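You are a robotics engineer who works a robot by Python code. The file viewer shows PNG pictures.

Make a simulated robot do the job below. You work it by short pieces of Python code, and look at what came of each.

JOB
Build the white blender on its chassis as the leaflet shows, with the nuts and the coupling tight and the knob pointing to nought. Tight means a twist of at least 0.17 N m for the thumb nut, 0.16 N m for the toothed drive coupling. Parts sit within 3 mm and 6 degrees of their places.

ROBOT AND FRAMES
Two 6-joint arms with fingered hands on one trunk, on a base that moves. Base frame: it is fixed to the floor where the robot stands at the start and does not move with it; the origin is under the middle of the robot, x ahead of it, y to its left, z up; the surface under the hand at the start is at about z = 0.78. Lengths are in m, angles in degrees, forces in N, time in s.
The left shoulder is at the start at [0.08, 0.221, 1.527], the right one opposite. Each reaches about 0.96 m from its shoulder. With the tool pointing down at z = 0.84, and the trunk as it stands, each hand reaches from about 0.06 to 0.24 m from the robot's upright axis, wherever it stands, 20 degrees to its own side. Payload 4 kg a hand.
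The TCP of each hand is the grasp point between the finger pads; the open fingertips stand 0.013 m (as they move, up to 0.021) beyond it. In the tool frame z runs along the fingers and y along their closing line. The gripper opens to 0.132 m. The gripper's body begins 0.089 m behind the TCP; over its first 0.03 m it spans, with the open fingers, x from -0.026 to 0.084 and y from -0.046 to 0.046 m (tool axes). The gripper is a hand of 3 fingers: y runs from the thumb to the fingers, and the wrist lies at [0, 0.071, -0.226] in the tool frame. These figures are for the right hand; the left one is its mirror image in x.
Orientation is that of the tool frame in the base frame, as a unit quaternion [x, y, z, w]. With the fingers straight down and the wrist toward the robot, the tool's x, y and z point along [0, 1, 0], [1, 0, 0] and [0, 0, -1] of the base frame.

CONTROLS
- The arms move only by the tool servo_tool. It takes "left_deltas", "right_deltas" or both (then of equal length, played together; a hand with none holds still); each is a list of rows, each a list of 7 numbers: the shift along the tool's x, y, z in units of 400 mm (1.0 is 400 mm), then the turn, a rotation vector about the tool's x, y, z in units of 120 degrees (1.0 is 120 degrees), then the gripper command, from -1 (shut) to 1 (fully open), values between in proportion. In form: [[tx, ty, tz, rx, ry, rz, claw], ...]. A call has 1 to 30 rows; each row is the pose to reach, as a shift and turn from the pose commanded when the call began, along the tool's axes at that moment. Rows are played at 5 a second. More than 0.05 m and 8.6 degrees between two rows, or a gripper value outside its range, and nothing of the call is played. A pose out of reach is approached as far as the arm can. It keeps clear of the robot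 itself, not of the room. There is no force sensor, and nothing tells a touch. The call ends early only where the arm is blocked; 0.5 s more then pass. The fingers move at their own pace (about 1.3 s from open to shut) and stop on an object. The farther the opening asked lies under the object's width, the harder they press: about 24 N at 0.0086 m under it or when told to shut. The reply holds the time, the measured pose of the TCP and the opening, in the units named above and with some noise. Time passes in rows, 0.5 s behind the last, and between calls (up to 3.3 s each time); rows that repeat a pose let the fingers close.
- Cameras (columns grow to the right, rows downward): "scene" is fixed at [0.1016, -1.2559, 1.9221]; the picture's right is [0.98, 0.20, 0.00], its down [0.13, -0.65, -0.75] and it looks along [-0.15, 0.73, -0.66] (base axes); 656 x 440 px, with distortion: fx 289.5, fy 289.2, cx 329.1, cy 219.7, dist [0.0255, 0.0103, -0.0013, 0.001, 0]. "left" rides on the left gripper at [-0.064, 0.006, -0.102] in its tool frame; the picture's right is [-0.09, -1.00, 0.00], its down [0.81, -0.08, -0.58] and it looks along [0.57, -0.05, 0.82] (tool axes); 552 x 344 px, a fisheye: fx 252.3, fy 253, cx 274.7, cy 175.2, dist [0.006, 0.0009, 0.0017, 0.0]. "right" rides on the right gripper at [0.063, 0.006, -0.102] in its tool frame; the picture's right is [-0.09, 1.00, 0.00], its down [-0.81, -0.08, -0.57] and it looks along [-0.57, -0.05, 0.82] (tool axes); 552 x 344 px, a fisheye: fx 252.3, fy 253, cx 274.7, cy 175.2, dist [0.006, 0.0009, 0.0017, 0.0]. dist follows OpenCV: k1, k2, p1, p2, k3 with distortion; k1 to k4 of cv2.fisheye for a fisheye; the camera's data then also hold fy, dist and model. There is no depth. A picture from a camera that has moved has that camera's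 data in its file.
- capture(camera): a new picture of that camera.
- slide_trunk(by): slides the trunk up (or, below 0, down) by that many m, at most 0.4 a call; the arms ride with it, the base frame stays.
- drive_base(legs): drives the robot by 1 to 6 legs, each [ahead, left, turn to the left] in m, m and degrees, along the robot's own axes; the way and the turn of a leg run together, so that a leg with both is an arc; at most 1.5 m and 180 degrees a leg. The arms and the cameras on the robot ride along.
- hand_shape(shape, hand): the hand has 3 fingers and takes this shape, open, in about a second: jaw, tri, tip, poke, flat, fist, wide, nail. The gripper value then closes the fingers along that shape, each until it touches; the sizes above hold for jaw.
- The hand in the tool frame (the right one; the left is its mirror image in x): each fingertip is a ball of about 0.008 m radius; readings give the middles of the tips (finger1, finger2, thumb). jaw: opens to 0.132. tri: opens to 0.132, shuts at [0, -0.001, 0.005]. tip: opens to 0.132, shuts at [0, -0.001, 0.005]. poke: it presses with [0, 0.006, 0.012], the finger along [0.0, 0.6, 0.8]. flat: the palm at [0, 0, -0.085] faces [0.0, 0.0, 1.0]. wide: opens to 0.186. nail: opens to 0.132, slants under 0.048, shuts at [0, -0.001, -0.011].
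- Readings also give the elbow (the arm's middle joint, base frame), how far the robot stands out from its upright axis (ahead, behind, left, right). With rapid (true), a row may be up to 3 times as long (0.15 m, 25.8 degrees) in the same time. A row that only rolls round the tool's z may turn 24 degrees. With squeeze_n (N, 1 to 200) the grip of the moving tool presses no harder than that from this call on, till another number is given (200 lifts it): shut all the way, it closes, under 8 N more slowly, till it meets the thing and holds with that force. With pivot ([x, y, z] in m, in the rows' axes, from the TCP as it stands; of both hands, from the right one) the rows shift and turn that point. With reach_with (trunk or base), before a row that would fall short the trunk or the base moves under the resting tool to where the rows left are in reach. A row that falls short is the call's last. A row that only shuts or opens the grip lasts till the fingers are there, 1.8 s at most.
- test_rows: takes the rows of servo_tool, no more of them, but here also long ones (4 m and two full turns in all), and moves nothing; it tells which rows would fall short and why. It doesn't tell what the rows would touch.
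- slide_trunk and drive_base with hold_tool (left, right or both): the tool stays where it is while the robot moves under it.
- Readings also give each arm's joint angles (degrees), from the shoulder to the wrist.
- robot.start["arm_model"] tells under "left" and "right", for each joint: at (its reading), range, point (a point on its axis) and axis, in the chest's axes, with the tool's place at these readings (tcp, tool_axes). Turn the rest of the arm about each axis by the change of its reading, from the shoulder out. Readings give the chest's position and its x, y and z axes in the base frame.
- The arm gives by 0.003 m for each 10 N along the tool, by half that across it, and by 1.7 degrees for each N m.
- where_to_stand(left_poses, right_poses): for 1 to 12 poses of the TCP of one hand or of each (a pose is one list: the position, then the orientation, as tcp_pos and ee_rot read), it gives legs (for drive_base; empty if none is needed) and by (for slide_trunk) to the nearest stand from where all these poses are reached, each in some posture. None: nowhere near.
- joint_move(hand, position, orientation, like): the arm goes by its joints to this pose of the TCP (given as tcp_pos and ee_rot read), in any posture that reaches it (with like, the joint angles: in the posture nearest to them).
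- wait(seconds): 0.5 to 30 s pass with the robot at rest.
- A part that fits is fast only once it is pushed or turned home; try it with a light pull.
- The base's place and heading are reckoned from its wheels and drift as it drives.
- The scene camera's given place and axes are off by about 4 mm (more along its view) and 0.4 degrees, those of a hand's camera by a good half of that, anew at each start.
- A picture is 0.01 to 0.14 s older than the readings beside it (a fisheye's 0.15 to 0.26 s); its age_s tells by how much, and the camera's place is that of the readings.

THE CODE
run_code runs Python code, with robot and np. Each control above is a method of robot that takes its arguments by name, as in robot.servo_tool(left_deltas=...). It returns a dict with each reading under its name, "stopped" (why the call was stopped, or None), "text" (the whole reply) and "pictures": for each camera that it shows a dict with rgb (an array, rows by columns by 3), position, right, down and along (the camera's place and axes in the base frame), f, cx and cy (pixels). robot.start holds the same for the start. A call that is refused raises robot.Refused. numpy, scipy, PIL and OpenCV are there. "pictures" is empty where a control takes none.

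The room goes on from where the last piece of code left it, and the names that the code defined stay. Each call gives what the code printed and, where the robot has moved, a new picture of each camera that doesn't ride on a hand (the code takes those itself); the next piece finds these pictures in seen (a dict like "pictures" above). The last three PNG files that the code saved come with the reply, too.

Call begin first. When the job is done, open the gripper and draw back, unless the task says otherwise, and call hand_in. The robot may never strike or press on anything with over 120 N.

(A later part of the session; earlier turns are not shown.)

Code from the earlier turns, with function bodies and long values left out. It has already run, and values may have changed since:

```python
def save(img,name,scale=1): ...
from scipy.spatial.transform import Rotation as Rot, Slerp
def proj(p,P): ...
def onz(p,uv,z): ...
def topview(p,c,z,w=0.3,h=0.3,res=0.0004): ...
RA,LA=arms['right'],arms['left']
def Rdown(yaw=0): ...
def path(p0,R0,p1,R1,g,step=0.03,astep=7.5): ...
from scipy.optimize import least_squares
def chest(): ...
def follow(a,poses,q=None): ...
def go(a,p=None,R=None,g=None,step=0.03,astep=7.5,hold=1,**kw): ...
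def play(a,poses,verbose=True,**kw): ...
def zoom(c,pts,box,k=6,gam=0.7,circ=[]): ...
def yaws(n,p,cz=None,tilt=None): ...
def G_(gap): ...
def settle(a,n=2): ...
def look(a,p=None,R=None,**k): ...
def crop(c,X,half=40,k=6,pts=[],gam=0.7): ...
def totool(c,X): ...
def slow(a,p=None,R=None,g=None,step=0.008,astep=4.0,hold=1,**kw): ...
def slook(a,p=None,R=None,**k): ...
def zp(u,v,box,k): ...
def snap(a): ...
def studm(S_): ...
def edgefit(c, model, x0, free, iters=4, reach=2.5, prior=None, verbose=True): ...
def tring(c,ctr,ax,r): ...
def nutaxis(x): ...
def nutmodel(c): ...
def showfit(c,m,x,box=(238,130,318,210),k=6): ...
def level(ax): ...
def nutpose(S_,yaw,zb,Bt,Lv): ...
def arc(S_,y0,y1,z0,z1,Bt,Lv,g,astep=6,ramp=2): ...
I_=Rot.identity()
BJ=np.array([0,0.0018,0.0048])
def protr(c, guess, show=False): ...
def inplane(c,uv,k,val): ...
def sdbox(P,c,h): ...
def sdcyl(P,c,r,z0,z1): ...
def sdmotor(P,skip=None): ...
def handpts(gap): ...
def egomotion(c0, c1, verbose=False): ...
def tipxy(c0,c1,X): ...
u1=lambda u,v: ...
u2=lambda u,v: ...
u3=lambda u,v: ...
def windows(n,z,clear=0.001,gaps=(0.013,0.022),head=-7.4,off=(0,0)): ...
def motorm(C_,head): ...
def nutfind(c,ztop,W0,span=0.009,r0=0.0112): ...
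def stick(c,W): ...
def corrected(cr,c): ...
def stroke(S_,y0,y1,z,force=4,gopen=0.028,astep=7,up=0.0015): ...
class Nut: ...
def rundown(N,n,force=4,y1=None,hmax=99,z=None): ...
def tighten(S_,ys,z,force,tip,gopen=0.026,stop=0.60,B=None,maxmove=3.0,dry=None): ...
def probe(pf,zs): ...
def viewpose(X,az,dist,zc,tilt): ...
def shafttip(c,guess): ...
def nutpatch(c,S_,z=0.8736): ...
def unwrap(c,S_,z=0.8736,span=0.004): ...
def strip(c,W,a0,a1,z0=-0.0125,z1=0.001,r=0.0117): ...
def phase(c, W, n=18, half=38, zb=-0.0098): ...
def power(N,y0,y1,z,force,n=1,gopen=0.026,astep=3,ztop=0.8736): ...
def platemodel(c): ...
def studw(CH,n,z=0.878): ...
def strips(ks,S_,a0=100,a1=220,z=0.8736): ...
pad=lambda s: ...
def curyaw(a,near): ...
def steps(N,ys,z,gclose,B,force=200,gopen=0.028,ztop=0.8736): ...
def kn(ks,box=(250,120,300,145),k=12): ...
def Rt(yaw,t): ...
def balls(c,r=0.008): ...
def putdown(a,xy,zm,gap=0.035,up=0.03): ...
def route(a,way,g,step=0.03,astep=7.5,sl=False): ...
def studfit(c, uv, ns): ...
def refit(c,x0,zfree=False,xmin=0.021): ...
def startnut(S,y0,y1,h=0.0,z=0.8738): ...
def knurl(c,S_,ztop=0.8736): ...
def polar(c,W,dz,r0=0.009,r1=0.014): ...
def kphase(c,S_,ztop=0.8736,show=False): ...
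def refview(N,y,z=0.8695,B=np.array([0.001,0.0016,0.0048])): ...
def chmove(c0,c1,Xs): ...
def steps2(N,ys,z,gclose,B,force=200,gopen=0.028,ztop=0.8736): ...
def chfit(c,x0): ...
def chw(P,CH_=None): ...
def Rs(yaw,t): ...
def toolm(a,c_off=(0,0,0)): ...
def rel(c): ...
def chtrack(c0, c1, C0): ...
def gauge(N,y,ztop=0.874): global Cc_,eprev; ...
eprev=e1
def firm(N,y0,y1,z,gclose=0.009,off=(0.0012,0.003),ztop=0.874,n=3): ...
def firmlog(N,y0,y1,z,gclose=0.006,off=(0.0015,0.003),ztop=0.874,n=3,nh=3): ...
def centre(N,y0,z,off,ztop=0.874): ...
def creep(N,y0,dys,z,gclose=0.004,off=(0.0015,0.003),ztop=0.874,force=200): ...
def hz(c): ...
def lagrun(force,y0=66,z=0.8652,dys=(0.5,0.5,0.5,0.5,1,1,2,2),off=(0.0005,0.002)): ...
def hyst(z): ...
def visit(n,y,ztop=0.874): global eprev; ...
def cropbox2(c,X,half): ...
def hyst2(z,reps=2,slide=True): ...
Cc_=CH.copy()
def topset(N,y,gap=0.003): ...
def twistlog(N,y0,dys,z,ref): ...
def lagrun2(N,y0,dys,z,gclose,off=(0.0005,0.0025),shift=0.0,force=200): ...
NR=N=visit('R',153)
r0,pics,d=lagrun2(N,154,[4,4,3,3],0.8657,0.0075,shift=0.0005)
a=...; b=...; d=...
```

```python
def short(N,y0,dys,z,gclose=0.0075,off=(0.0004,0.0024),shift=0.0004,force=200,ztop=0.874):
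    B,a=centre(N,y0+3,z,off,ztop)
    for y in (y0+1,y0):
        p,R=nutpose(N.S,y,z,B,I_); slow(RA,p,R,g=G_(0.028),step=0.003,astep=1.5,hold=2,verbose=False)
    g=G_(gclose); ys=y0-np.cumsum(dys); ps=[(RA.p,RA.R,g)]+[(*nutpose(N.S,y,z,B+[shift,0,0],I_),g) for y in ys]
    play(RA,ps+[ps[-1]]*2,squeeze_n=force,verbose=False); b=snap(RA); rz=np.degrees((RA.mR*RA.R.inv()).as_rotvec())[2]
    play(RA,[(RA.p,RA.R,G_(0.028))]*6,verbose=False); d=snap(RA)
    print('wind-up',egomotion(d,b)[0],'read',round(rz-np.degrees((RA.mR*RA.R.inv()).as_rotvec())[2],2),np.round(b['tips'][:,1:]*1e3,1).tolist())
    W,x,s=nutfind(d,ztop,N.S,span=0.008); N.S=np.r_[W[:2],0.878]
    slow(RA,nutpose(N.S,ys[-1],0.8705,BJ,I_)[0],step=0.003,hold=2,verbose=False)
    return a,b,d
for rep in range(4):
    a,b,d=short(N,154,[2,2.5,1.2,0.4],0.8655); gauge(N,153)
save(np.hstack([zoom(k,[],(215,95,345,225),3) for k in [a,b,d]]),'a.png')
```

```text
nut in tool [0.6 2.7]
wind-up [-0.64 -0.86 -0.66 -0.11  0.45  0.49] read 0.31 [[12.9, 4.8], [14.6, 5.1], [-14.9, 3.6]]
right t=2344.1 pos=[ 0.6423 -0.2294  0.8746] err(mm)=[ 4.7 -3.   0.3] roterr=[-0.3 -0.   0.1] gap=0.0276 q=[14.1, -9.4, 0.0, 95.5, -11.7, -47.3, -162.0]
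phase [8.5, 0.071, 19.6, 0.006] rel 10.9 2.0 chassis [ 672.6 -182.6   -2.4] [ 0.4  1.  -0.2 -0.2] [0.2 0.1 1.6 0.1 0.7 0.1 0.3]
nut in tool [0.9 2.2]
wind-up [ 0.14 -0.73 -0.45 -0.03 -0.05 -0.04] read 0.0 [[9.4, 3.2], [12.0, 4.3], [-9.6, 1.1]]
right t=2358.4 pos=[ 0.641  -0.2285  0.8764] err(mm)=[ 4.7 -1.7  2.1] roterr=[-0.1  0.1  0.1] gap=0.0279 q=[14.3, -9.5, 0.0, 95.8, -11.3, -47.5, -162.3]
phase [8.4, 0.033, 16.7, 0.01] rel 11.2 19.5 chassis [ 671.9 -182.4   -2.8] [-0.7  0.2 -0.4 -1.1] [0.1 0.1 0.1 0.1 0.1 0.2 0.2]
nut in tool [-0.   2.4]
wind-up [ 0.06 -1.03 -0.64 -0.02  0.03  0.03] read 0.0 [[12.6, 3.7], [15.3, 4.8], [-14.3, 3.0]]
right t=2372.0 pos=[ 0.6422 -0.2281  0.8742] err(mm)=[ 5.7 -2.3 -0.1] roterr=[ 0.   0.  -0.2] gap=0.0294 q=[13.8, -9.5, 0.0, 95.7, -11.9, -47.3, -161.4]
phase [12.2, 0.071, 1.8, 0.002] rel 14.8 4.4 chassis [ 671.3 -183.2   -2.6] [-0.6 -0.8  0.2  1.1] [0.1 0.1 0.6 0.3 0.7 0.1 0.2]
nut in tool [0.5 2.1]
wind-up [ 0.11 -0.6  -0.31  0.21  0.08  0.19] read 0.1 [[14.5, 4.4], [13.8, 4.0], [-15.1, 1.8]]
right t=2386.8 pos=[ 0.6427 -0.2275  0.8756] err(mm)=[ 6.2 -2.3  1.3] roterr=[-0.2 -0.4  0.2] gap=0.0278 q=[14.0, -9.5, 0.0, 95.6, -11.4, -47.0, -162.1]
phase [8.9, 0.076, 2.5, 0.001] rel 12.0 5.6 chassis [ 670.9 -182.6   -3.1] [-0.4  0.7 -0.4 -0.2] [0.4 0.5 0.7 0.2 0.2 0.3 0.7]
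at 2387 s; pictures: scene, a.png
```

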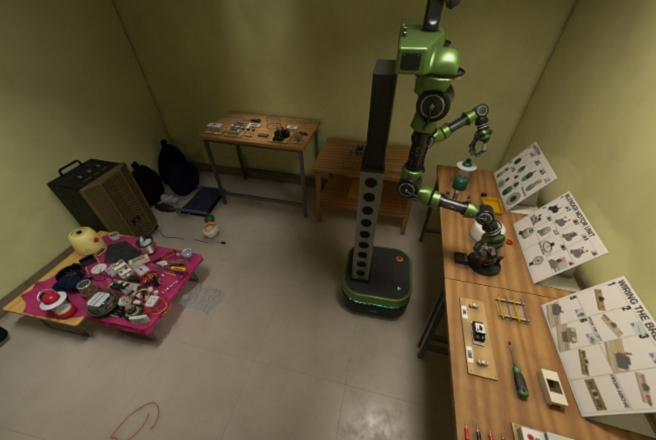

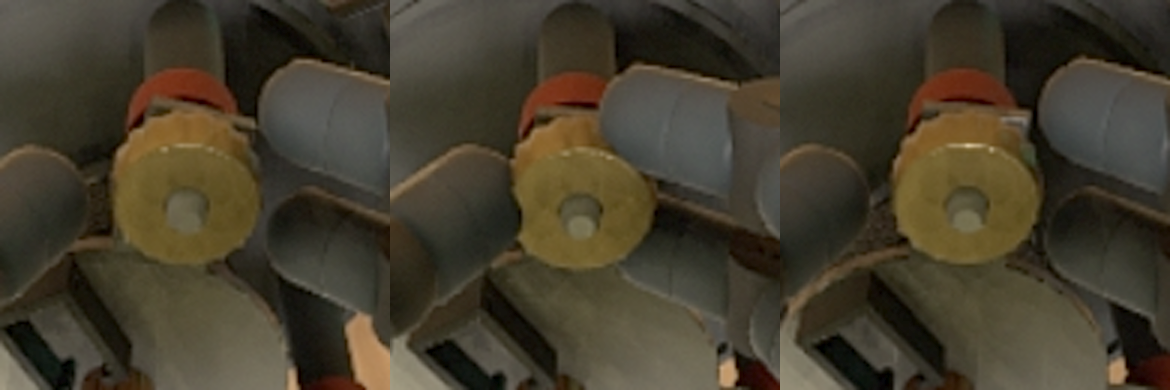

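```python
slow(RA,RA.p+[0,0,0.03],step=0.008); go(RA,RA.p+[0,0,0.04])
NL=N=visit('L',73)
for rep in range(4):
    a,b,d=short(N,70,[2,2.5,1.5,0.5],0.8654,off=(0.0008,0.0024),gclose=0.007); gauge(N,73)
    if egomotion(d,b)[0][5]>0.36 and b['tips'][2,1]<-0.013: break
save(np.hstack([zoom(k,[],(215,95,345,225),3) for k in [a,b,d]]),'a.png')
```

```text
right t=2388.4 pos=[ 0.6409 -0.2286  0.9052] err(mm)=[ 4.4 -3.4  0.9] roterr=[-0.2 -0.4  0.2] gap=0.0278 q=[13.9, -10.3, 0.0, 101.4, -10.6, -51.9, -163.2]
right t=2389.2 pos=[ 0.6423 -0.226   0.9457] err(mm)=[ 5.8 -0.8  1.4] roterr=[-0.2 -0.4  0.2] gap=0.0278 q=[13.8, -10.6, 0.0, 108.3, -9.9, -58.4, -164.5]
right t=2392.4 pos=[ 0.6433 -0.1422  0.9406] err(mm)=[ 5.3 -2.3  0.8] roterr=[-0.5 -0.2  0.3] gap=0.0278 q=[-6.9, 1.5, 0.0, 95.2, -39.2, -110.1, -75.5]
[-0.94 -0.58 20.8  10.97] 0.36 [ 0.6388 -0.1407  0.874 ] h 3.9
[-1.27  1.38  6.8  10.95] 0.85 [ 0.6399 -0.1415  0.874 ] h 4.2
right t=2398.7 pos=[ 0.6456 -0.1465  0.8736] err(mm)=[ 5.3 -3.2 -0.7] roterr=[-0.4 -0.2  0.2] gap=0.0278 q=[-6.3, 2.8, 0.0, 82.6, -37.4, -100.8, -68.7]
phase [18.3, 0.043, 1.3, 0.086] rel 1.4 4.4 chassis [ 670.9 -182.6   -3.1] None None
nut in tool [0.5 2. ]
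wind-up [-0.29 -0.46 -0.56  0.08 -0.04  0.06] read 0.0 [[14.7, 5.1], [13.4, 4.3], [-13.9, 1.3]]
right t=2413.1 pos=[ 0.6433 -0.1456  0.8742] err(mm)=[ 3.6 -2.1 -0.1] roterr=[-0.1  0.1  0.1] gap=0.0281 q=[-6.1, 2.8, 0.0, 82.5, -37.1, -101.2, -68.9]
phase [1.9, 0.033, 19.8, 0.041] rel 4.7 2.6 chassis [ 672.4 -182.9   -2.8] [ 1.5 -0.4  0.2 -0.1] [0.1 0.1 0.1 0.1 0.1 0.2 0.7 1.1]
nut in tool [1.2 2.3]
wind-up [ 2.56 -0.25  3.01  0.09 -0.01  0.73] read 0.72 [[18.3, 5.9], [2.8, 1.6], [-7.9, 0.7]]
right t=2425.8 pos=[ 0.6458 -0.1404  0.8745] err(mm)=[ 5.6 -2.4  0.2] roterr=[-0.3  0.1 -0.1] gap=0.0288 q=[-6.9, 3.1, 0.0, 82.3, -37.2, -101.6, -68.0]
phase [6.9, 0.073, 11.1, 0.042] rel 7.6 11.8 chassis [ 670.8 -179.9   -0.7] [-1.6  3.1  2.1  0.7] [ 10.2  17.5  17.7 151.4  26.2  18.7   0.   10. ]
nut in tool [1.2 2.8]
wind-up [ 1.29 -3.11  2.09 -0.11 -0.15 -0.23] read -0.45 [[15.5, 5.7], [-0.8, -0.1], [-5.4, -0.8]]
right t=2440.0 pos=[ 0.6463 -0.1351  0.8744] err(mm)=[ 5.2 -3.8  0.1] roterr=[-0.1  0.1  0.1] gap=0.0289 q=[-7.8, 3.4, 0.0, 82.0, -36.7, -102.0, -67.5]
phase [18.7, 0.066, 19.4, 0.044] rel 16.7 17.4 chassis [ 669.  -180.9    2. ] [-1.9 -1.   2.8  1.3] [10.  31.   8.7 38.  26.2  6.2  3.4 25.4]
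nut in tool [0.9 1.9]
wind-up [ 0.38 -0.68  0.5   0.08 -0.1   0.27] read 0.11 [[11.3, 3.6], [11.1, 3.3], [-12.9, 1.3]]
right t=2454.5 pos=[ 0.6475 -0.1341  0.8736] err(mm)=[ 6.1 -2.8 -0.7] roterr=[-0.1 -0.2  0.1] gap=0.0276 q=[-7.9, 3.2, 0.0, 82.1, -36.8, -101.8, -67.2]
phase [18.9, 0.057, 0.4, 0.032] rel 16.9 18.4 chassis [ 668.9 -181.6    2. ] [-0.1 -0.7 -0.1  0.2] [  0.2   0.7 106.7 197.7  42.2   0.7   0.9]
at 2455 s; pictures: scene, a.png
```

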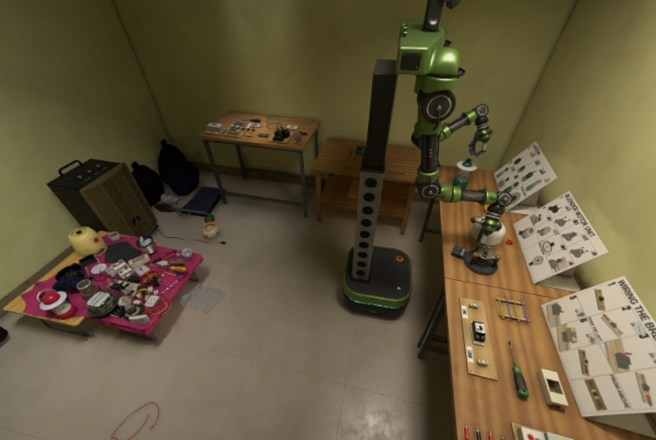

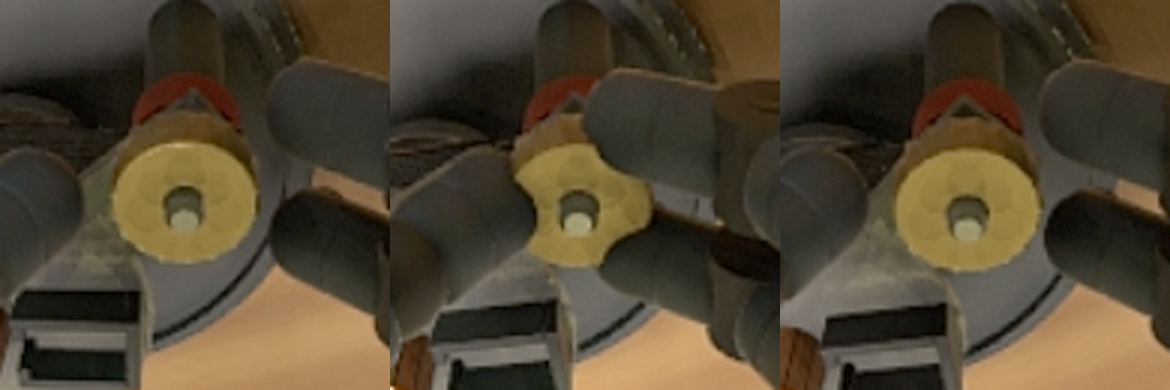

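```python
eL=eprev
slow(RA,RA.p+[0,0,0.03],step=0.008); go(RA,RA.p+[0,0,0.04])
c=look(RA,[0.69,-0.18,0.945],Rdown(90),g=G_(0.1))
save(zoom(c,[],(130,0,430,300),4),'a.png')
```

```text
right t=2456.2 pos=[ 0.6471 -0.1334  0.9041] err(mm)=[ 5.7 -2.1 -0.2] roterr=[-0.1 -0.2  0.1] gap=0.0276 q=[-7.9, 2.6, 0.0, 87.9, -37.5, -105.9, -70.4]
right t=2457.1 pos=[ 0.6466 -0.1334  0.9446] err(mm)=[ 5.2 -2.1  0.3] roterr=[-0.3 -0.4  0.1] gap=0.0276 q=[-8.0, 2.1, 0.0, 95.2, -38.9, -111.2, -74.8]
right t=2458.3 pos=[ 0.6958 -0.1843  0.945 ] err(mm)=[ 5.8 -4.3  0. ] roterr=[-0.2  0.   0.1] gap=0.1009 q=[-1.0, 6.1, 0.0, 90.5, -40.4, -95.7, -93.4]
at 2458 s; pictures: scene, a.png
```

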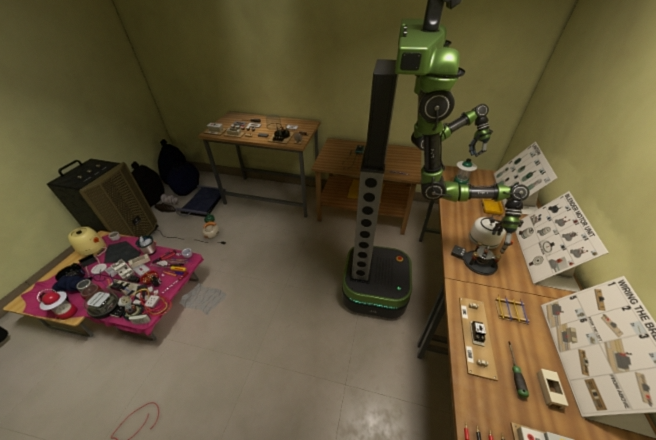

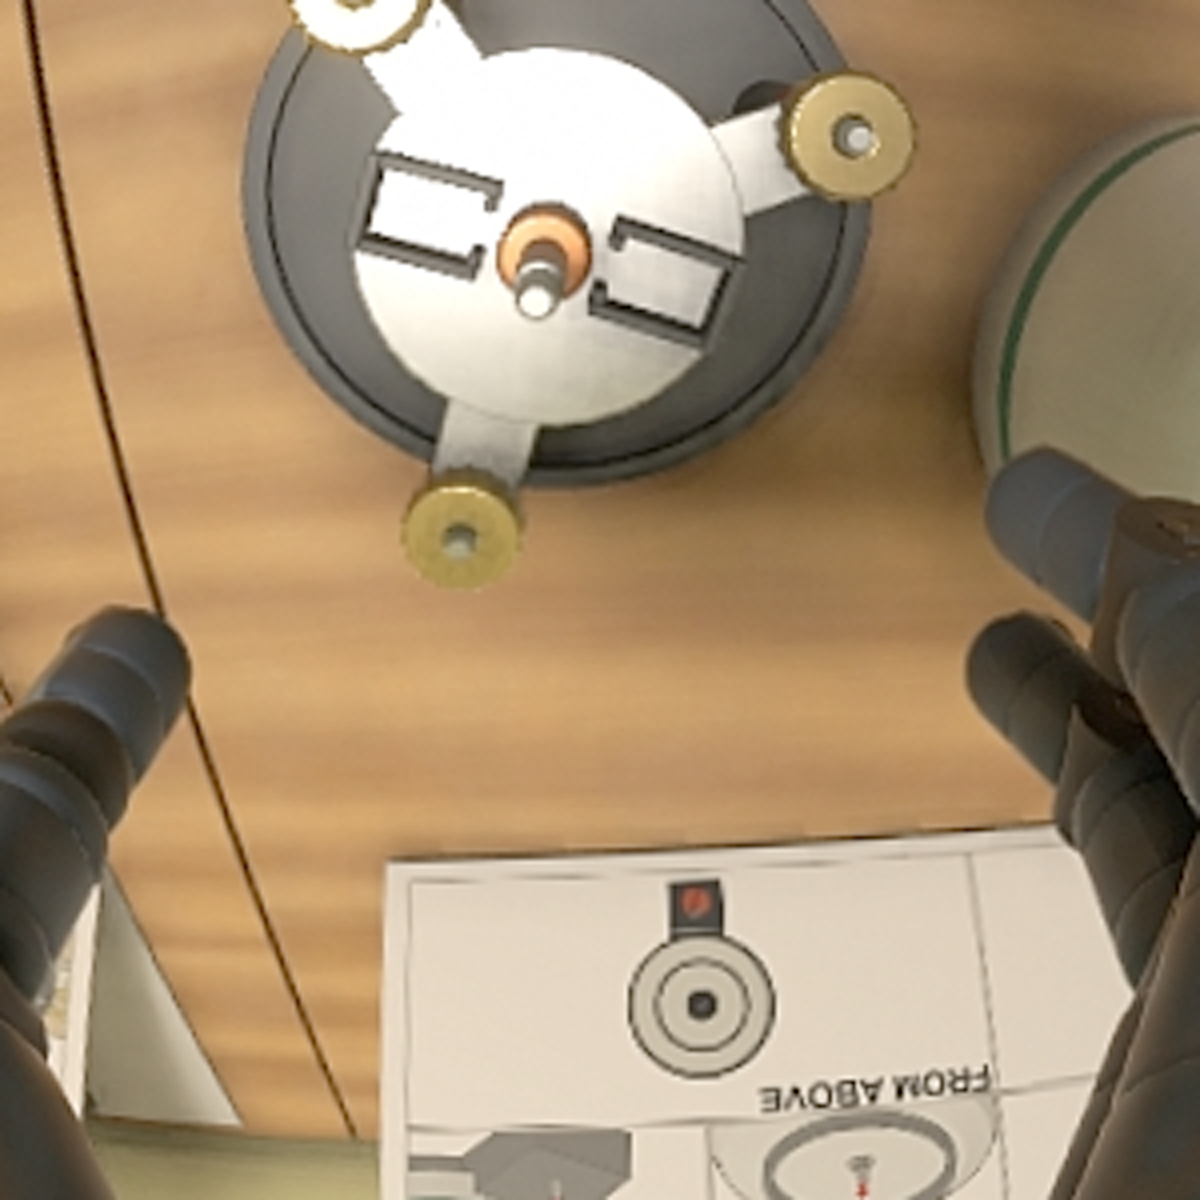

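```python
T=onz(c,zp(537,303,(130,0),4),0.909); Fp=onz(c,zp(459,543,(130,0),4),0.878); h=np.degrees(np.arctan2(*(Fp-T)[[1,0]])); print(T,Fp,h)
CH=chfit(c,[T[0]*1e3,T[1]*1e3,h,861.5]); CHV=c
ph=kphase(eL,N.S,0.874); print(ph,'rel',(ph[0]-CH[2])%20,(ph[2]-CH[2])%20)
```

```text
[ 0.6581 -0.1814  0.909 ] [ 0.7074 -0.2029  0.878 ] -23.609193801804015
fit [ 657.21 -181.34  -23.46  861.36] rms 0.33
fit [ 657.21 -181.34  -23.46  861.36] rms 0.33
fit [ 657.21 -181.34  -23.46  861.36] rms 0.33
[18.9, 0.057, 0.4, 0.032] rel 2.3560707391653892 3.8560707391653892
at 2458 s; pictures: none, as the robot has not moved
```

```python
CHb=CH.copy()
go(LA,[0.70,0.56,1.08],Rt(140,0))
RV=[]
ps=route(RA,[([0.60,0.0,0.97],Rdown(130)),([0.62,0.24,0.93],Rdown(165))],G_(0.1)); print(follow(RA,ps))
play(RA,ps+[ps[-1]]*3); RV.append(snap(RA))
for p,y in (([0.665,0.28,0.87],170),([0.56,0.29,0.885],170)):
    c=look(RA,p,Rdown(y))
    if c is not None: RV.append(c)
B1=np.array([0.687,0.367,0.80]);B2=np.array([0.560,0.389,0.80])
save(np.vstack([np.hstack([crop(k,X-[0.003,0,0.008],30,7) for k in RV]) for X in (B1,B2)]),'a.png')
save(zoom(RV[0],[],(0,0,552,344),2),'b.png')
```

```text
left t=2460.1 pos=[0.6949 0.5647 1.0822] err(mm)=[-5.1  4.7  2.2] roterr=[0.1 0.  0.4] gap=0.0053 q=[37.9, 16.8, 0.0, 99.7, 40.0, -102.6, 116.0]
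('ok', np.float64(19.2), array([ -53.,   15.,   77.,  -38.,  -78., -108.]))
right t=2464.7 pos=[0.6249 0.2376 0.928 ] err(mm)=[ 4.9 -2.4 -2. ] roterr=[-0.2  0.1 -0.3] gap=0.1012 q=[-52.8, 14.2, 0.0, 77.4, -37.8, -77.6, -108.0]
right t=2466.0 pos=[0.67   0.276  0.8675] err(mm)=[ 5.  -4.  -2.5] roterr=[-0.1 -0.2  0.2] gap=0.1012 q=[-51.2, 26.9, 0.0, 47.9, -41.0, -60.1, -102.1]
right t=2467.5 pos=[0.5663 0.2882 0.8836] err(mm)=[ 6.3 -1.8 -1.4] roterr=[-0.1 -0.2  0.2] gap=0.1012 q=[-61.9, 16.1, 0.0, 67.0, -40.1, -73.2, -99.3]
at 2467 s; pictures: scene, a.png, b.png
```

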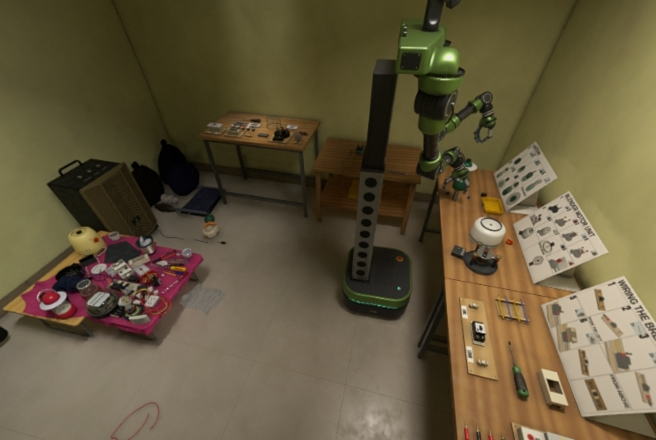

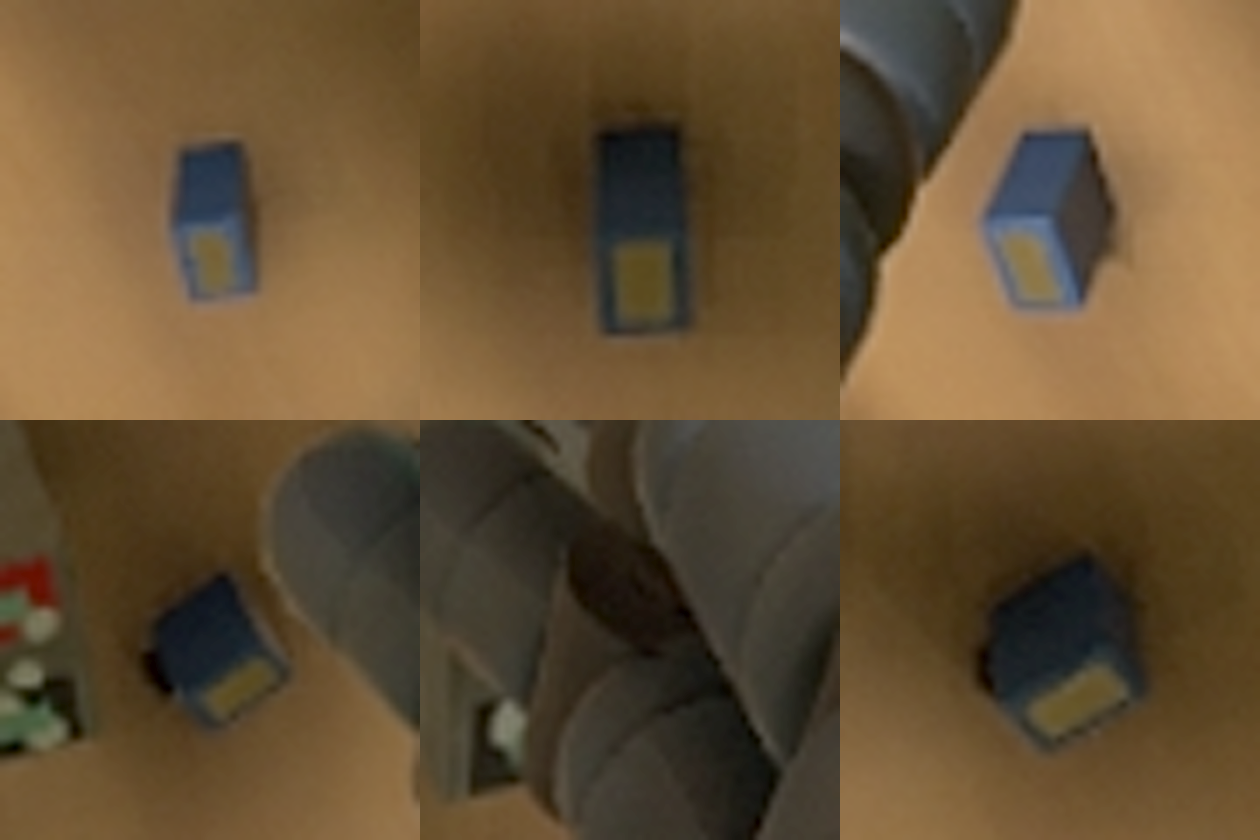

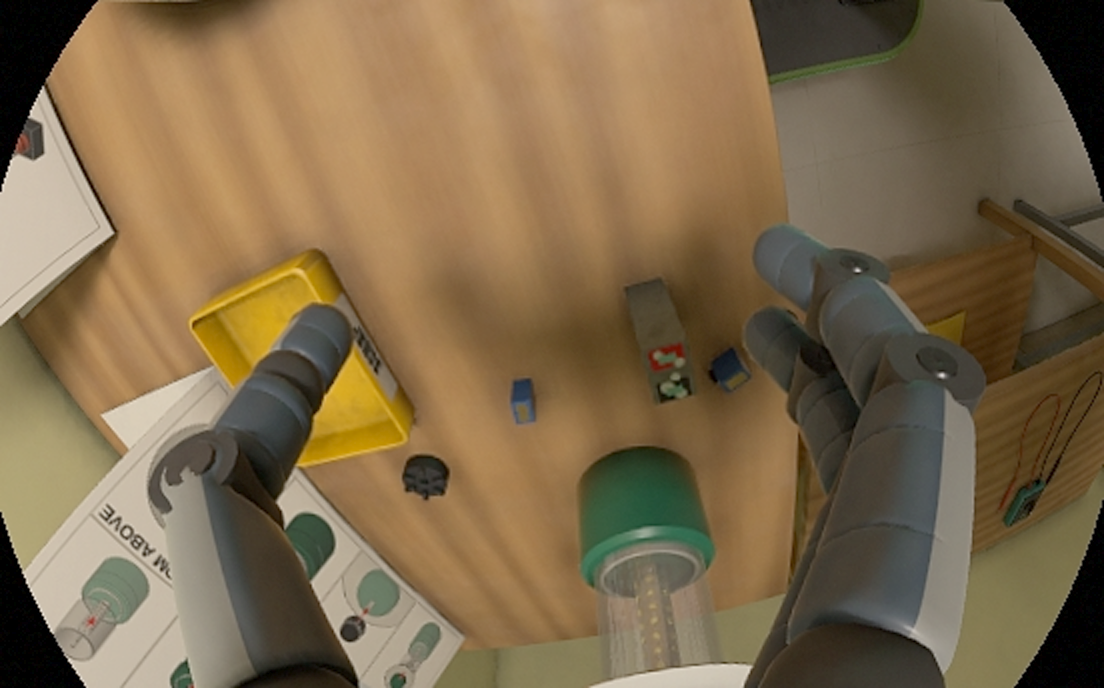

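```python
def cuv(k,X,uv,half=30,kk=7): return zp(uv[0],uv[1],cropbox2(k,X,half),kk)
Xc=B1-[0.003,0,0.008]
obs={0:[(172,222),(243,214),(256,293),(191,300),(180,147),(242,143)],1:[(174,235),(267,232),(271,330),(181,334),(177,127),(260,125)],2:[(141,217),(215,218),(243,309),(171,309),(184,130),(246,129)]}
def boxpts(x):  # x,y,heading of the long axis,L,W,H (mm)
    L,W,H=x[3:6]; P=np.array([[-L/2,-W/2,H],[-L/2,W/2,H],[L/2,W/2,H],[L/2,-W/2,H],[-L/2,-W/2,0],[-L/2,W/2,0]])
    return (Rot.from_euler('z',x[2],degrees=True).apply(P)+[x[0],x[1],781.7])/1e3
def res(x):
    r=[]
    for i,o in obs.items(): r.append((proj(RV[i],boxpts(x)+x[6+3*i:9+3*i]/1e3)-np.array([cuv(RV[i],Xc,u) for u in o])).ravel())
    return np.r_[np.concatenate(r),x[6:]*0.3]
s=least_squares(res,np.r_[687,367,75,18,12,20,np.zeros(9)]); print(np.round(s.x,1),np.round(np.abs(s.fun).max(),2)); HB1=s.x[:6]
Xc2=B2-[0.003,0,0.008]
for i,o in {0:[(192,283),(268,225),(291,256),(215,314)],2:[(178,288),(280,226),(311,268),(208,333)]}.items():
    P=np.array([onz(RV[i],cuv(RV[i],Xc2,u),0.7817+HB1[5]/1e3) for u in o]); print(P.mean(0),np.degrees(np.arctan2(*((P[0]+P[3]-P[1]-P[2])[[1,0]]))),np.linalg.norm(P[0]-P[1]),np.linalg.norm(P[1]-P[2]))
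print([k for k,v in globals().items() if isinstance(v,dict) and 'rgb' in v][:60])
```

```text
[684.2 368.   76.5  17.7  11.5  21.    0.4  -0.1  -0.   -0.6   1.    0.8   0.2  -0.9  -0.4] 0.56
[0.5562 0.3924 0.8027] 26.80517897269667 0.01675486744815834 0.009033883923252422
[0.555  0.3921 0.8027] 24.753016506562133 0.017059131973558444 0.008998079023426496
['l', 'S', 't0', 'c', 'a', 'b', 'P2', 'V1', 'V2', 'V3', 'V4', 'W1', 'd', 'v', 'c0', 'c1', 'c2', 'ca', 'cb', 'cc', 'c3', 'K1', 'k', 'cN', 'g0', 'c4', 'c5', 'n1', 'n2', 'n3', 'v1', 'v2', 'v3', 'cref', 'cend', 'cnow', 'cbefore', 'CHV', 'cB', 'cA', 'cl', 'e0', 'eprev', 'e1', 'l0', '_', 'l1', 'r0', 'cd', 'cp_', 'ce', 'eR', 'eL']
at 2467 s; pictures: none, as the robot has not moved
```

```python
ps=route(RA,[([0.60,0.22,0.95],Rdown(160)),([0.60,0.0,0.98],Rdown(130)),([0.70,-0.17,1.02],Rdown(120))],G_(0.03)); print(follow(RA,ps)); play(RA,ps)
B1l=np.array([0.6935,0.365,0.797]); cp,cR=chest(); print(cp)
way=[([0.68,0.30,1.06],Rt(135,0)),([0.66,0.26,0.92],Rdown(100)),([0.68,0.27,0.85],Rdown(40)),([0.69,0.32,0.83],Rdown(-13.5)),(B1l+[0,0,0.03],Rdown(-13.5)),(B1l,Rdown(-13.5)),(B1l+[0,0,0.02],Rdown(-13.5)),([0.64,0.20,0.817],Rdown(-15)),([0.64,0.20,0.797],Rdown(-15))]
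ps=route(LA,way,0); print(follow(LA,ps))
for cz in (1.577,1.54,1.52,1.5): print(cz,yaws('left',B1l,cz),yaws('left',(0.64,0.2,0.797),cz),yaws('left',(0.565,0.389,0.80),cz),yaws('right',(0.635,0.2,0.80),cz))
```

```text
('ok', np.float64(19.8), array([  -2.,    3.,  106.,  -35.,  -88., -124.]))
right t=2471.9 pos=[ 0.7028 -0.1739  1.0217] err(mm)=[ 2.8 -3.9  1.7] roterr=[-0.1  0.2  0.1] gap=0.0291 q=[-1.1, 3.3, 0.0, 106.8, -34.4, -88.4, -124.6]
[0.1937 0.1004 1.5383]
('ok', np.float64(3.2), array([ -18.,   20.,   45.,    2., -105.,    2.]))
1.577 [[-180, -180], [-160, -60], [80, 170]] [[-180, 150], [170, 170]] [[-180, -180], [-160, 170]] [[-180, -150], [-130, -80], [160, 170]]
1.54 [[-180, -180], [-160, 170]] [[-180, 150], [170, 170]] [[-180, -180], [-160, 170]] [[-180, -150], [-130, -40], [130, 170]]
1.52 [[-180, -180], [-160, 170]] [[-180, 150], [170, 170]] [[-180, -180], [-160, -20], [50, 170]] [[-180, -150], [-130, -20], [110, 170]]
1.5 [[-180, -180], [-160, 170]] [[-180, -50], [10, 150], [170, 170]] [[-180, -180], [-160, -40], [60, 170]] [[-180, -150], [-130, 0], [90, 170]]
at 2472 s; pictures: scene
```

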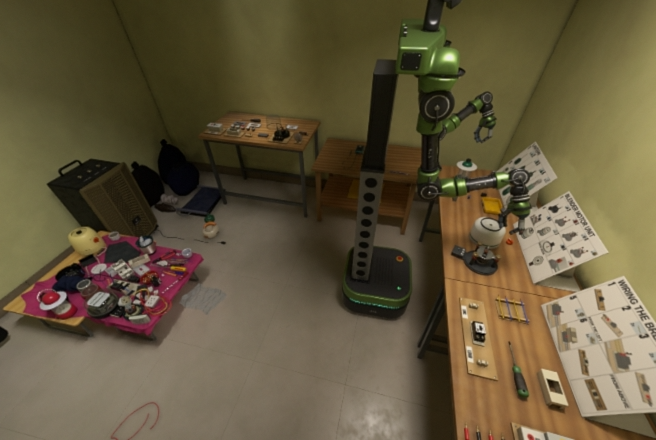

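```python
g=G_(0.024); play(LA,[(LA.p,LA.R,g)]*3,verbose=False)
ps=route(LA,way[:5],g); play(LA,ps+[ps[-1]]*3); c=snap(LA)
def boxedges(x,n=7):
    L,W,H=x[3:6]; C=np.array([[-L/2,-W/2],[-L/2,W/2],[L/2,W/2],[L/2,-W/2]]); out=[]
    for i in range(4):
        P=np.linspace(C[i],C[(i+1)%4],n); k=np.ones(n,bool); k[[0,-1]]=False
        out.append(((Rot.from_euler('z',x[2],degrees=True).apply(np.c_[P,np.full(n,H)])+[x[0],x[1],781.7])/1e3,k))
    return out
def boxm2(x):
    o=[(np.vstack([P for P,k in boxedges(x)]),(0,255,0))]; y=np.array(x,float); y[5]=0
    return o+[(np.vstack([P for P,k in boxedges(y,3)]),(0,255,255))]
def brass(c,X,z,span=0.012):
    # centre and long axis of the brass strip on a holder's top
    res=0.0002; im=topview(c,X,z,2*span+0.012,2*span+0.012,res).astype(float); n=im.shape[0]
    blue=(im[...,2]>im[...,0]*0.95); from scipy import ndimage as ni
    blue=ni.binary_closing(blue,iterations=2); holes=ni.binary_fill_holes(blue)&~blue; lab,m=ni.label(holes)
    if not m: return None
    j=np.argmax(ni.sum(holes,lab,range(1,m+1)))+1; yy,xx=np.nonzero(lab==j); P=np.c_[-(yy-n/2)*res,-(xx-n/2)*res]
    w,v=np.linalg.eigh(np.cov(P.T)); return np.r_[X[:2]+P.mean(0),z],np.degrees(np.arctan2(v[1,1],v[0,1]))%180,np.sqrt(12*w)*1e3
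x1=np.array([693.5,365,76.5,18,12,21]); print(brass(c,B1l,0.8027))
save(zoom(c,boxm2(x1),(200,70,360,230),6),'a.png')
```

```text
left t=2480.8 pos=[0.6906 0.3714 0.8277] err(mm)=[-2.9  6.4  0.7] roterr=[0.1 0.4 0.6] gap=0.0251 q=[3.8, 22.8, 0.0, 47.3, -11.6, -108.7, -16.9]
(array([0.6904, 0.3568, 0.8027]), np.float64(76.19793601281111), array([ 6.3563, 12.419 ]))
at 2481 s; pictures: scene, a.png
```

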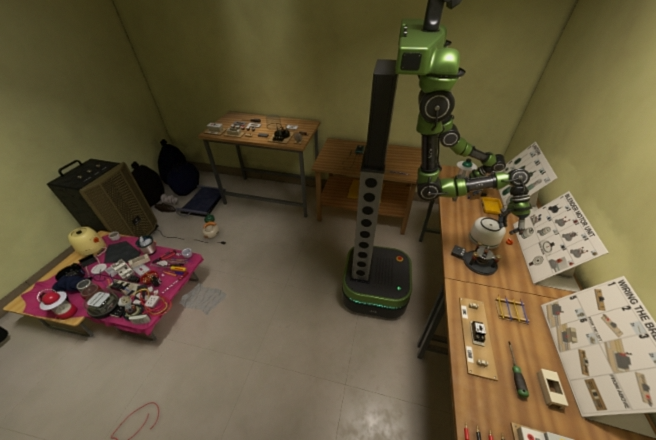

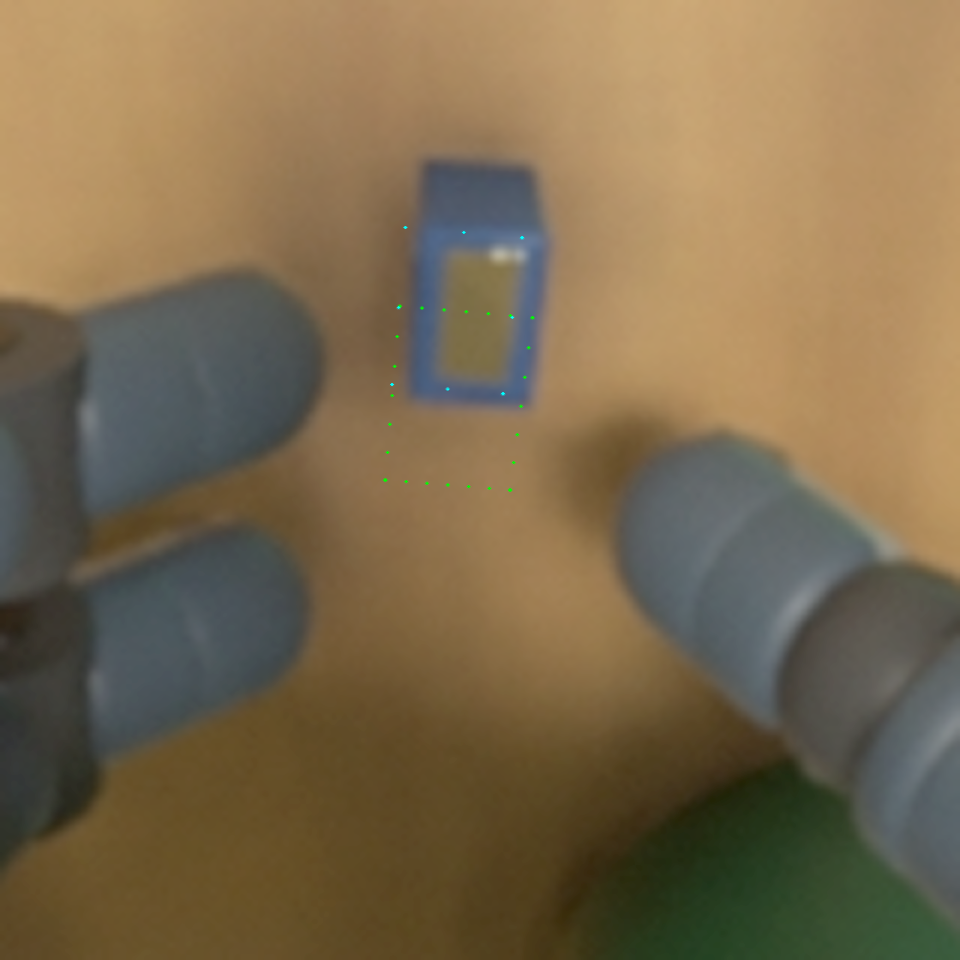

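```python
def centre_blue(a,X,R,zs,off=(0.0005,0.0,0),H=0.8027):
    for z in zs:
        tcp=X-R.apply(off); c=slook(a,[tcp[0],tcp[1],z],R,step=0.005); settle(a,1); c=snap(a)
        r=brass(c,X,H,span=0.006); X=r[0]; print('holder in tool',np.round(totool(c,X)*1e3,1),round(r[1],1),np.round(r[2],1))
    return X,c
Rb=Rdown(-13.8); X,c=centre_blue(LA,brass(c,B1l,0.8027)[0],Rb,(0.815,0.803,0.7975))
play(LA,[(LA.p,LA.R,-1)]*3,squeeze_n=3); settle(LA); cb=snap(LA); print(LA.tips)
cc=slook(LA,LA.p+[0,0,0.008],step=0.003)
save(np.hstack([zoom(k,[],(215,95,345,225),3) for k in [c,cb,cc]]),'a.png')
```

```text
left t=2482.5 pos=[0.6866 0.3602 0.8157] err(mm)=[-3.7  3.8  0.7] roterr=[ 0.2 -0.   0.3] gap=0.0251 q=[2.4, 22.7, 0.0, 45.2, -11.0, -106.3, -15.5]
holder in tool [ 2.9  0.4 12.3] 78.3 [ 6.4 12.1]
left t=2484.5 pos=[0.6861 0.3629 0.8045] err(mm)=[-5.1  4.3  1.5] roterr=[ 0.2 -0.   0.3] gap=0.0251 q=[2.8, 24.9, 0.0, 39.5, -11.1, -102.7, -15.1]
holder in tool [-0.6  0.1  0.3] 78.6 [ 6.5 12.3]
left t=2485.8 pos=[0.6875 0.3634 0.799 ] err(mm)=[-3.5  6.   1.5] roterr=[ 0.2 -0.   0.3] gap=0.0251 q=[2.7, 26.0, 0.0, 36.5, -11.0, -100.9, -14.7]
holder in tool [ 0.3 -0.1 -5.2] 78.8 [ 6.5 12.4]
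left t=2487.7 pos=[0.6874 0.363  0.7991] err(mm)=[-3.6  5.6  1.6] roterr=[ 0.2 -0.   0.3] gap=0.0077 q=[2.7, 25.9, 0.0, 36.6, -10.9, -100.9, -14.7]
[[-0.0122  0.0108  0.0065]
 [ 0.0123  0.0133  0.0052]
 [ 0.0001 -0.0128  0.0041]]
left t=2490.2 pos=[0.6862 0.3644 0.8072] err(mm)=[-4.8  7.   1.7] roterr=[ 0.2 -0.   0.3] gap=0.0084 q=[2.8, 24.3, 0.0, 40.7, -11.1, -103.4, -15.3]
at 2490 s; pictures: scene, a.png
```

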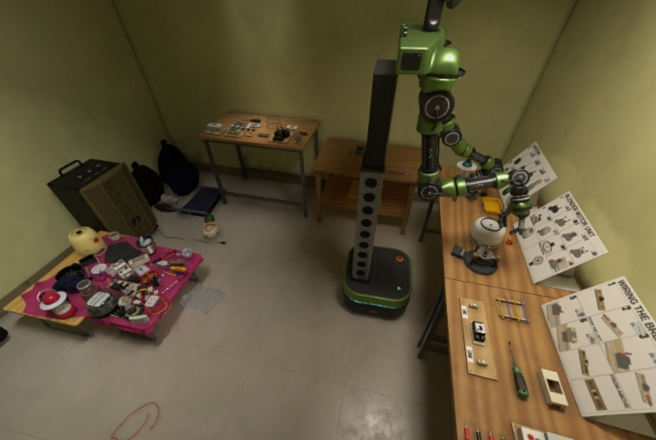

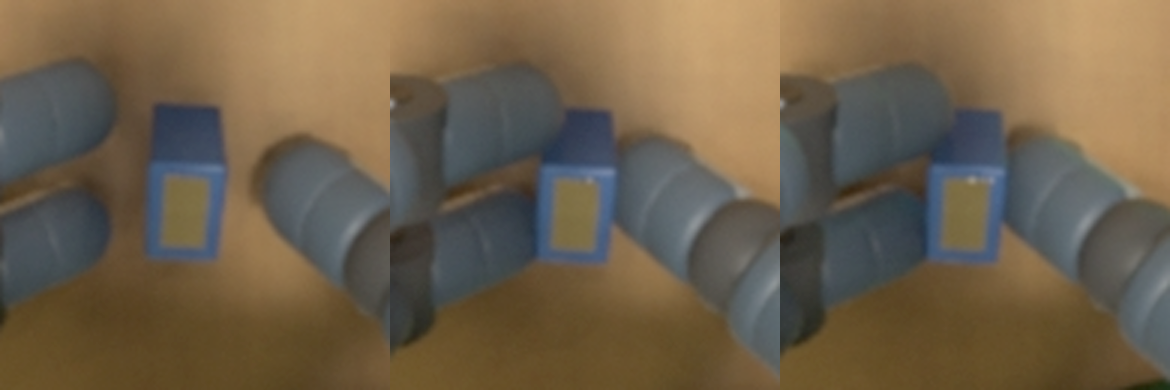

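```python
Rd=Rdown(-20)
ps=route(LA,[([0.69,0.28,0.812],Rb),([0.645,0.185,0.812],Rd)],-1,0.008,3,True); print(follow(LA,ps)); play(LA,ps+[ps[-1]]*2)
def putblue(a,zc,gap=0.026):
    slow(a,np.r_[a.p[:2],zc+0.004],step=0.003,hold=2,verbose=False); slow(a,np.r_[a.p[:2],zc-0.0008],step=0.0015,hold=3); c0=snap(a)
    play(a,[(a.p,a.R,G_(gap))]*5,verbose=False); c1=snap(a); c2=slook(a,a.p+[0,0,0.025],step=0.005)
    return c0,c1,c2
pics=putblue(LA,0.7975); r=brass(pics[2],np.r_[LA.p[:2],0.8],0.8027); print(r); HA=r
save(np.hstack([zoom(k,[],(215,75,345,225),3) for k in pics]),'a.png')
```

```text
('ok', np.float64(6.8), array([ -20.,   20.,   48.,   -0., -108.,   -0.]))
left t=2496.3 pos=[0.6427 0.1897 0.813 ] err(mm)=[-2.3  4.7  1. ] roterr=[-0.2  0.   0.5] gap=0.0085 q=[-19.6, 18.6, 0.0, 50.9, 0.0, -109.4, -0.2]
left t=2500.3 pos=[0.6415 0.1892 0.7984] err(mm)=[-3.5  4.2  1.7] roterr=[-0.2  0.   0.5] gap=0.0089 q=[-19.6, 20.2, 0.0, 45.7, 0.0, -105.8, -0.2]
left t=2504.4 pos=[0.6427 0.1896 0.8222] err(mm)=[-2.3  4.6  0.5] roterr=[-0.2  0.   0.5] gap=0.0254 q=[-19.5, 17.5, 0.0, 54.3, -0.1, -111.6, -0.3]
(array([0.6444, 0.1867, 0.8027]), np.float64(72.84413419937026), array([ 6.541, 12.389]))
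at 2504 s; pictures: scene, a.png
```

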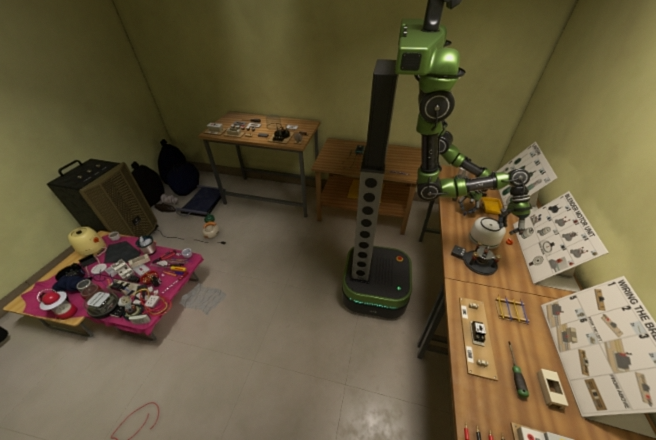

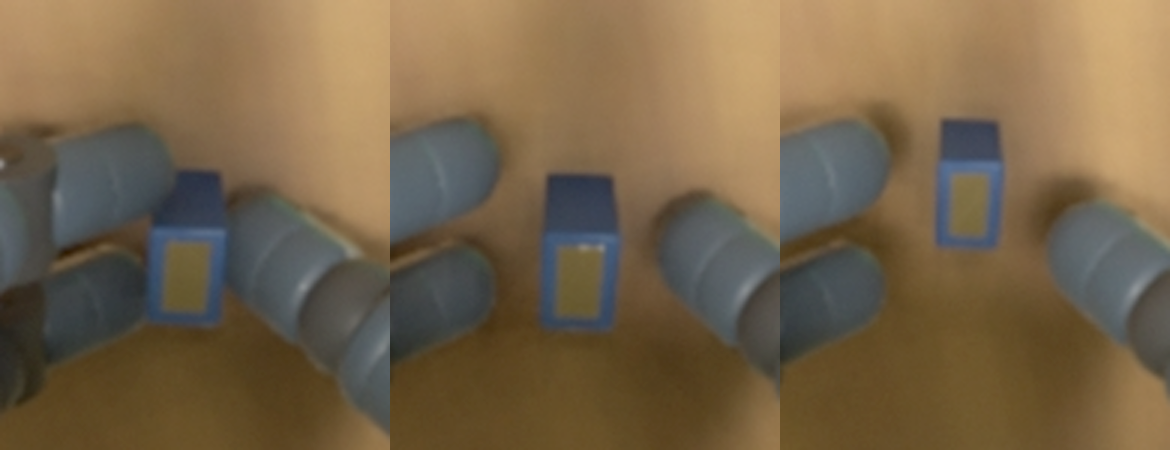

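```python
B2l=np.array([0.562,0.383,0.80]); Rb=Rdown(-154); g=G_(0.028)
way=[([0.64,0.23,0.828],Rdown(-50)),([0.60,0.25,0.875],Rdown(-105)),([0.55,0.30,0.885],Rdown(-140)),([0.547,0.378,0.88],Rb),([0.552,0.38,0.835],Rb)]
ps=route(LA,way,g); f=follow(LA,ps+path(ps[-1][0],Rb,B2l,Rb,g)); print(f)
if f[0]=='ok':
    play(LA,ps+[ps[-1]]*3); c=snap(LA); r=brass(c,B2l,0.8027); print(r)
    save(zoom(c,boxm2([r[0][0]*1e3,r[0][1]*1e3,r[1],18,12,21]) if r else [],(100,20,460,320),3),'a.png')
```

```text
('ok', np.float64(3.9), array([   8.,  -18.,   90.,  -20.,  -34., -149.]))
left t=2509.7 pos=[0.5472 0.3846 0.8341] err(mm)=[-4.8  4.6 -0.9] roterr=[0.2 0.1 0.2] gap=0.0271 q=[8.7, -22.5, 0.0, 99.1, -17.8, -39.2, -152.5]
(array([0.5662, 0.3812, 0.8027]), np.float64(22.525071345712405), array([ 7.6992, 13.1395]))
at 2510 s; pictures: scene, a.png
```

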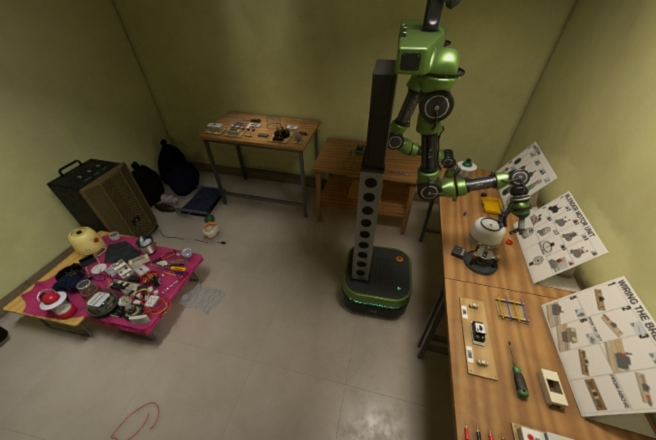

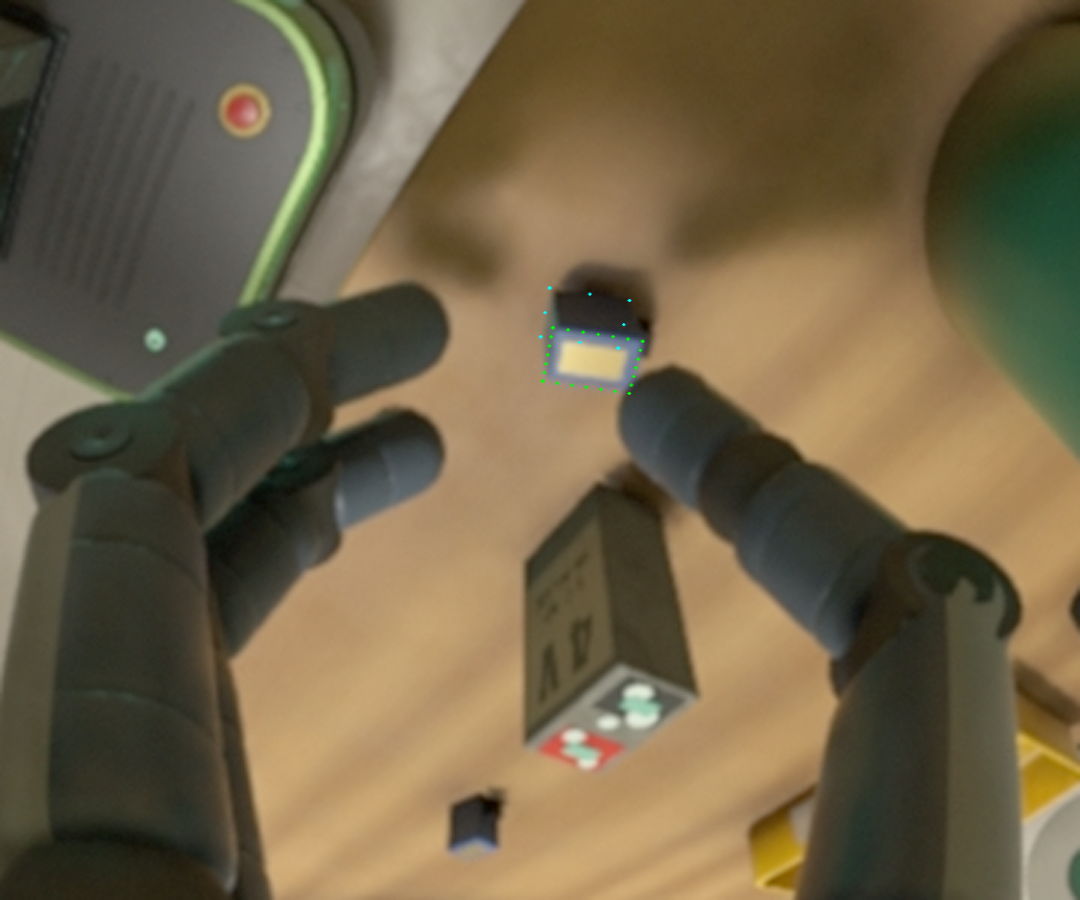

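```python
bx3=(100,20); Pn=onz(c,zp(601,487,bx3,3),0.7817); Pn2=onz(c,zp(527,563,bx3,3),0.7817); print(Pn,Pn2)
for z in (0.83,0.84,0.85,0.86): print(z,onz(c,zp(622,664,bx3,3),z),onz(c,zp(698,697,bx3,3),z))
X=r[0]; Rb=Rdown(r[1]+1-180)
for P in (Pn,Pn2): print(Rb.inv().apply(P-X))
```

```text
[0.5959 0.3445 0.7817] [0.5934 0.3123 0.7817]
0.83 [0.6037 0.3348 0.83  ] [0.627  0.3336 0.83  ]
0.84 [0.5958 0.3439 0.84  ] [0.6169 0.3429 0.84  ]
0.85 [0.5879 0.3531 0.85  ] [0.6068 0.3522 0.85  ]
0.86 [0.5799 0.3623 0.86  ] [0.5967 0.3614 0.86  ]
[ 0.0456 -0.0126  0.021 ]
[0.074  0.0026 0.021 ]
at 2510 s; pictures: none, as the robot has not moved
```

```python
X,c=centre_blue(LA,X,Rb,(0.82,0.808,0.7995,0.7995),off=(0.0006,0.0008,0))
play(LA,[(LA.p,LA.R,-1)]*3,squeeze_n=2); settle(LA); cb=snap(LA); print(LA.tips)
cc=slook(LA,LA.p+[0,0,0.005],step=0.002)
save(np.hstack([zoom(k,[],(215,95,345,225),3) for k in [c,cb,cc]]),'a.png')
```

```text
left t=2511.8 pos=[0.5607 0.3871 0.8206] err(mm)=[-6.   5.   0.6] roterr=[0.2 0.  0.4] gap=0.0271 q=[9.4, -19.8, 0.0, 94.7, -15.5, -36.6, -156.6]
holder in tool [ 0.7  0.2 17.3] 22.9 [ 7.7 13.1]
left t=2513.8 pos=[0.562  0.3882 0.8104] err(mm)=[-5.3  6.   2.4] roterr=[0.2 0.  0.4] gap=0.0271 q=[9.6, -19.0, 0.0, 92.1, -16.1, -34.8, -156.0]
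holder in tool [0.6 1.2 5.3] 22.5 [ 7.6 13.1]
left t=2515.4 pos=[0.5624 0.389  0.8007] err(mm)=[-4.5  6.9  1.2] roterr=[0.2 0.  0.4] gap=0.0271 q=[9.4, -18.5, 0.0, 90.1, -16.8, -33.5, -155.1]
holder in tool [-0.1  1.4 -3.2] 23.4 [ 7.5 13. ]
left t=2516.4 pos=[0.5621 0.3893 0.8004] err(mm)=[-3.9  6.8  0.9] roterr=[0.2 0.  0.4] gap=0.0271 q=[9.6, -18.6, 0.0, 90.1, -16.6, -33.3, -155.4]
holder in tool [ 1.4  0.4 -3.2] 23.1 [ 7.6 13.1]
left t=2518.3 pos=[0.5623 0.3893 0.8005] err(mm)=[-3.7  6.8  1. ] roterr=[0.2 0.  0.4] gap=0.013 q=[9.6, -18.6, 0.0, 90.1, -16.6, -33.3, -155.3]
[[-0.0119  0.0063  0.0047]
 [ 0.0121  0.017   0.0055]
 [ 0.0005 -0.016   0.0046]]
left t=2520.4 pos=[0.5623 0.3876 0.8045] err(mm)=[-3.7  5.1  0. ] roterr=[0.2 0.  0.4] gap=0.0123 q=[9.5, -18.9, 0.0, 91.3, -16.3, -34.2, -155.6]
at 2520 s; pictures: scene, a.png
```

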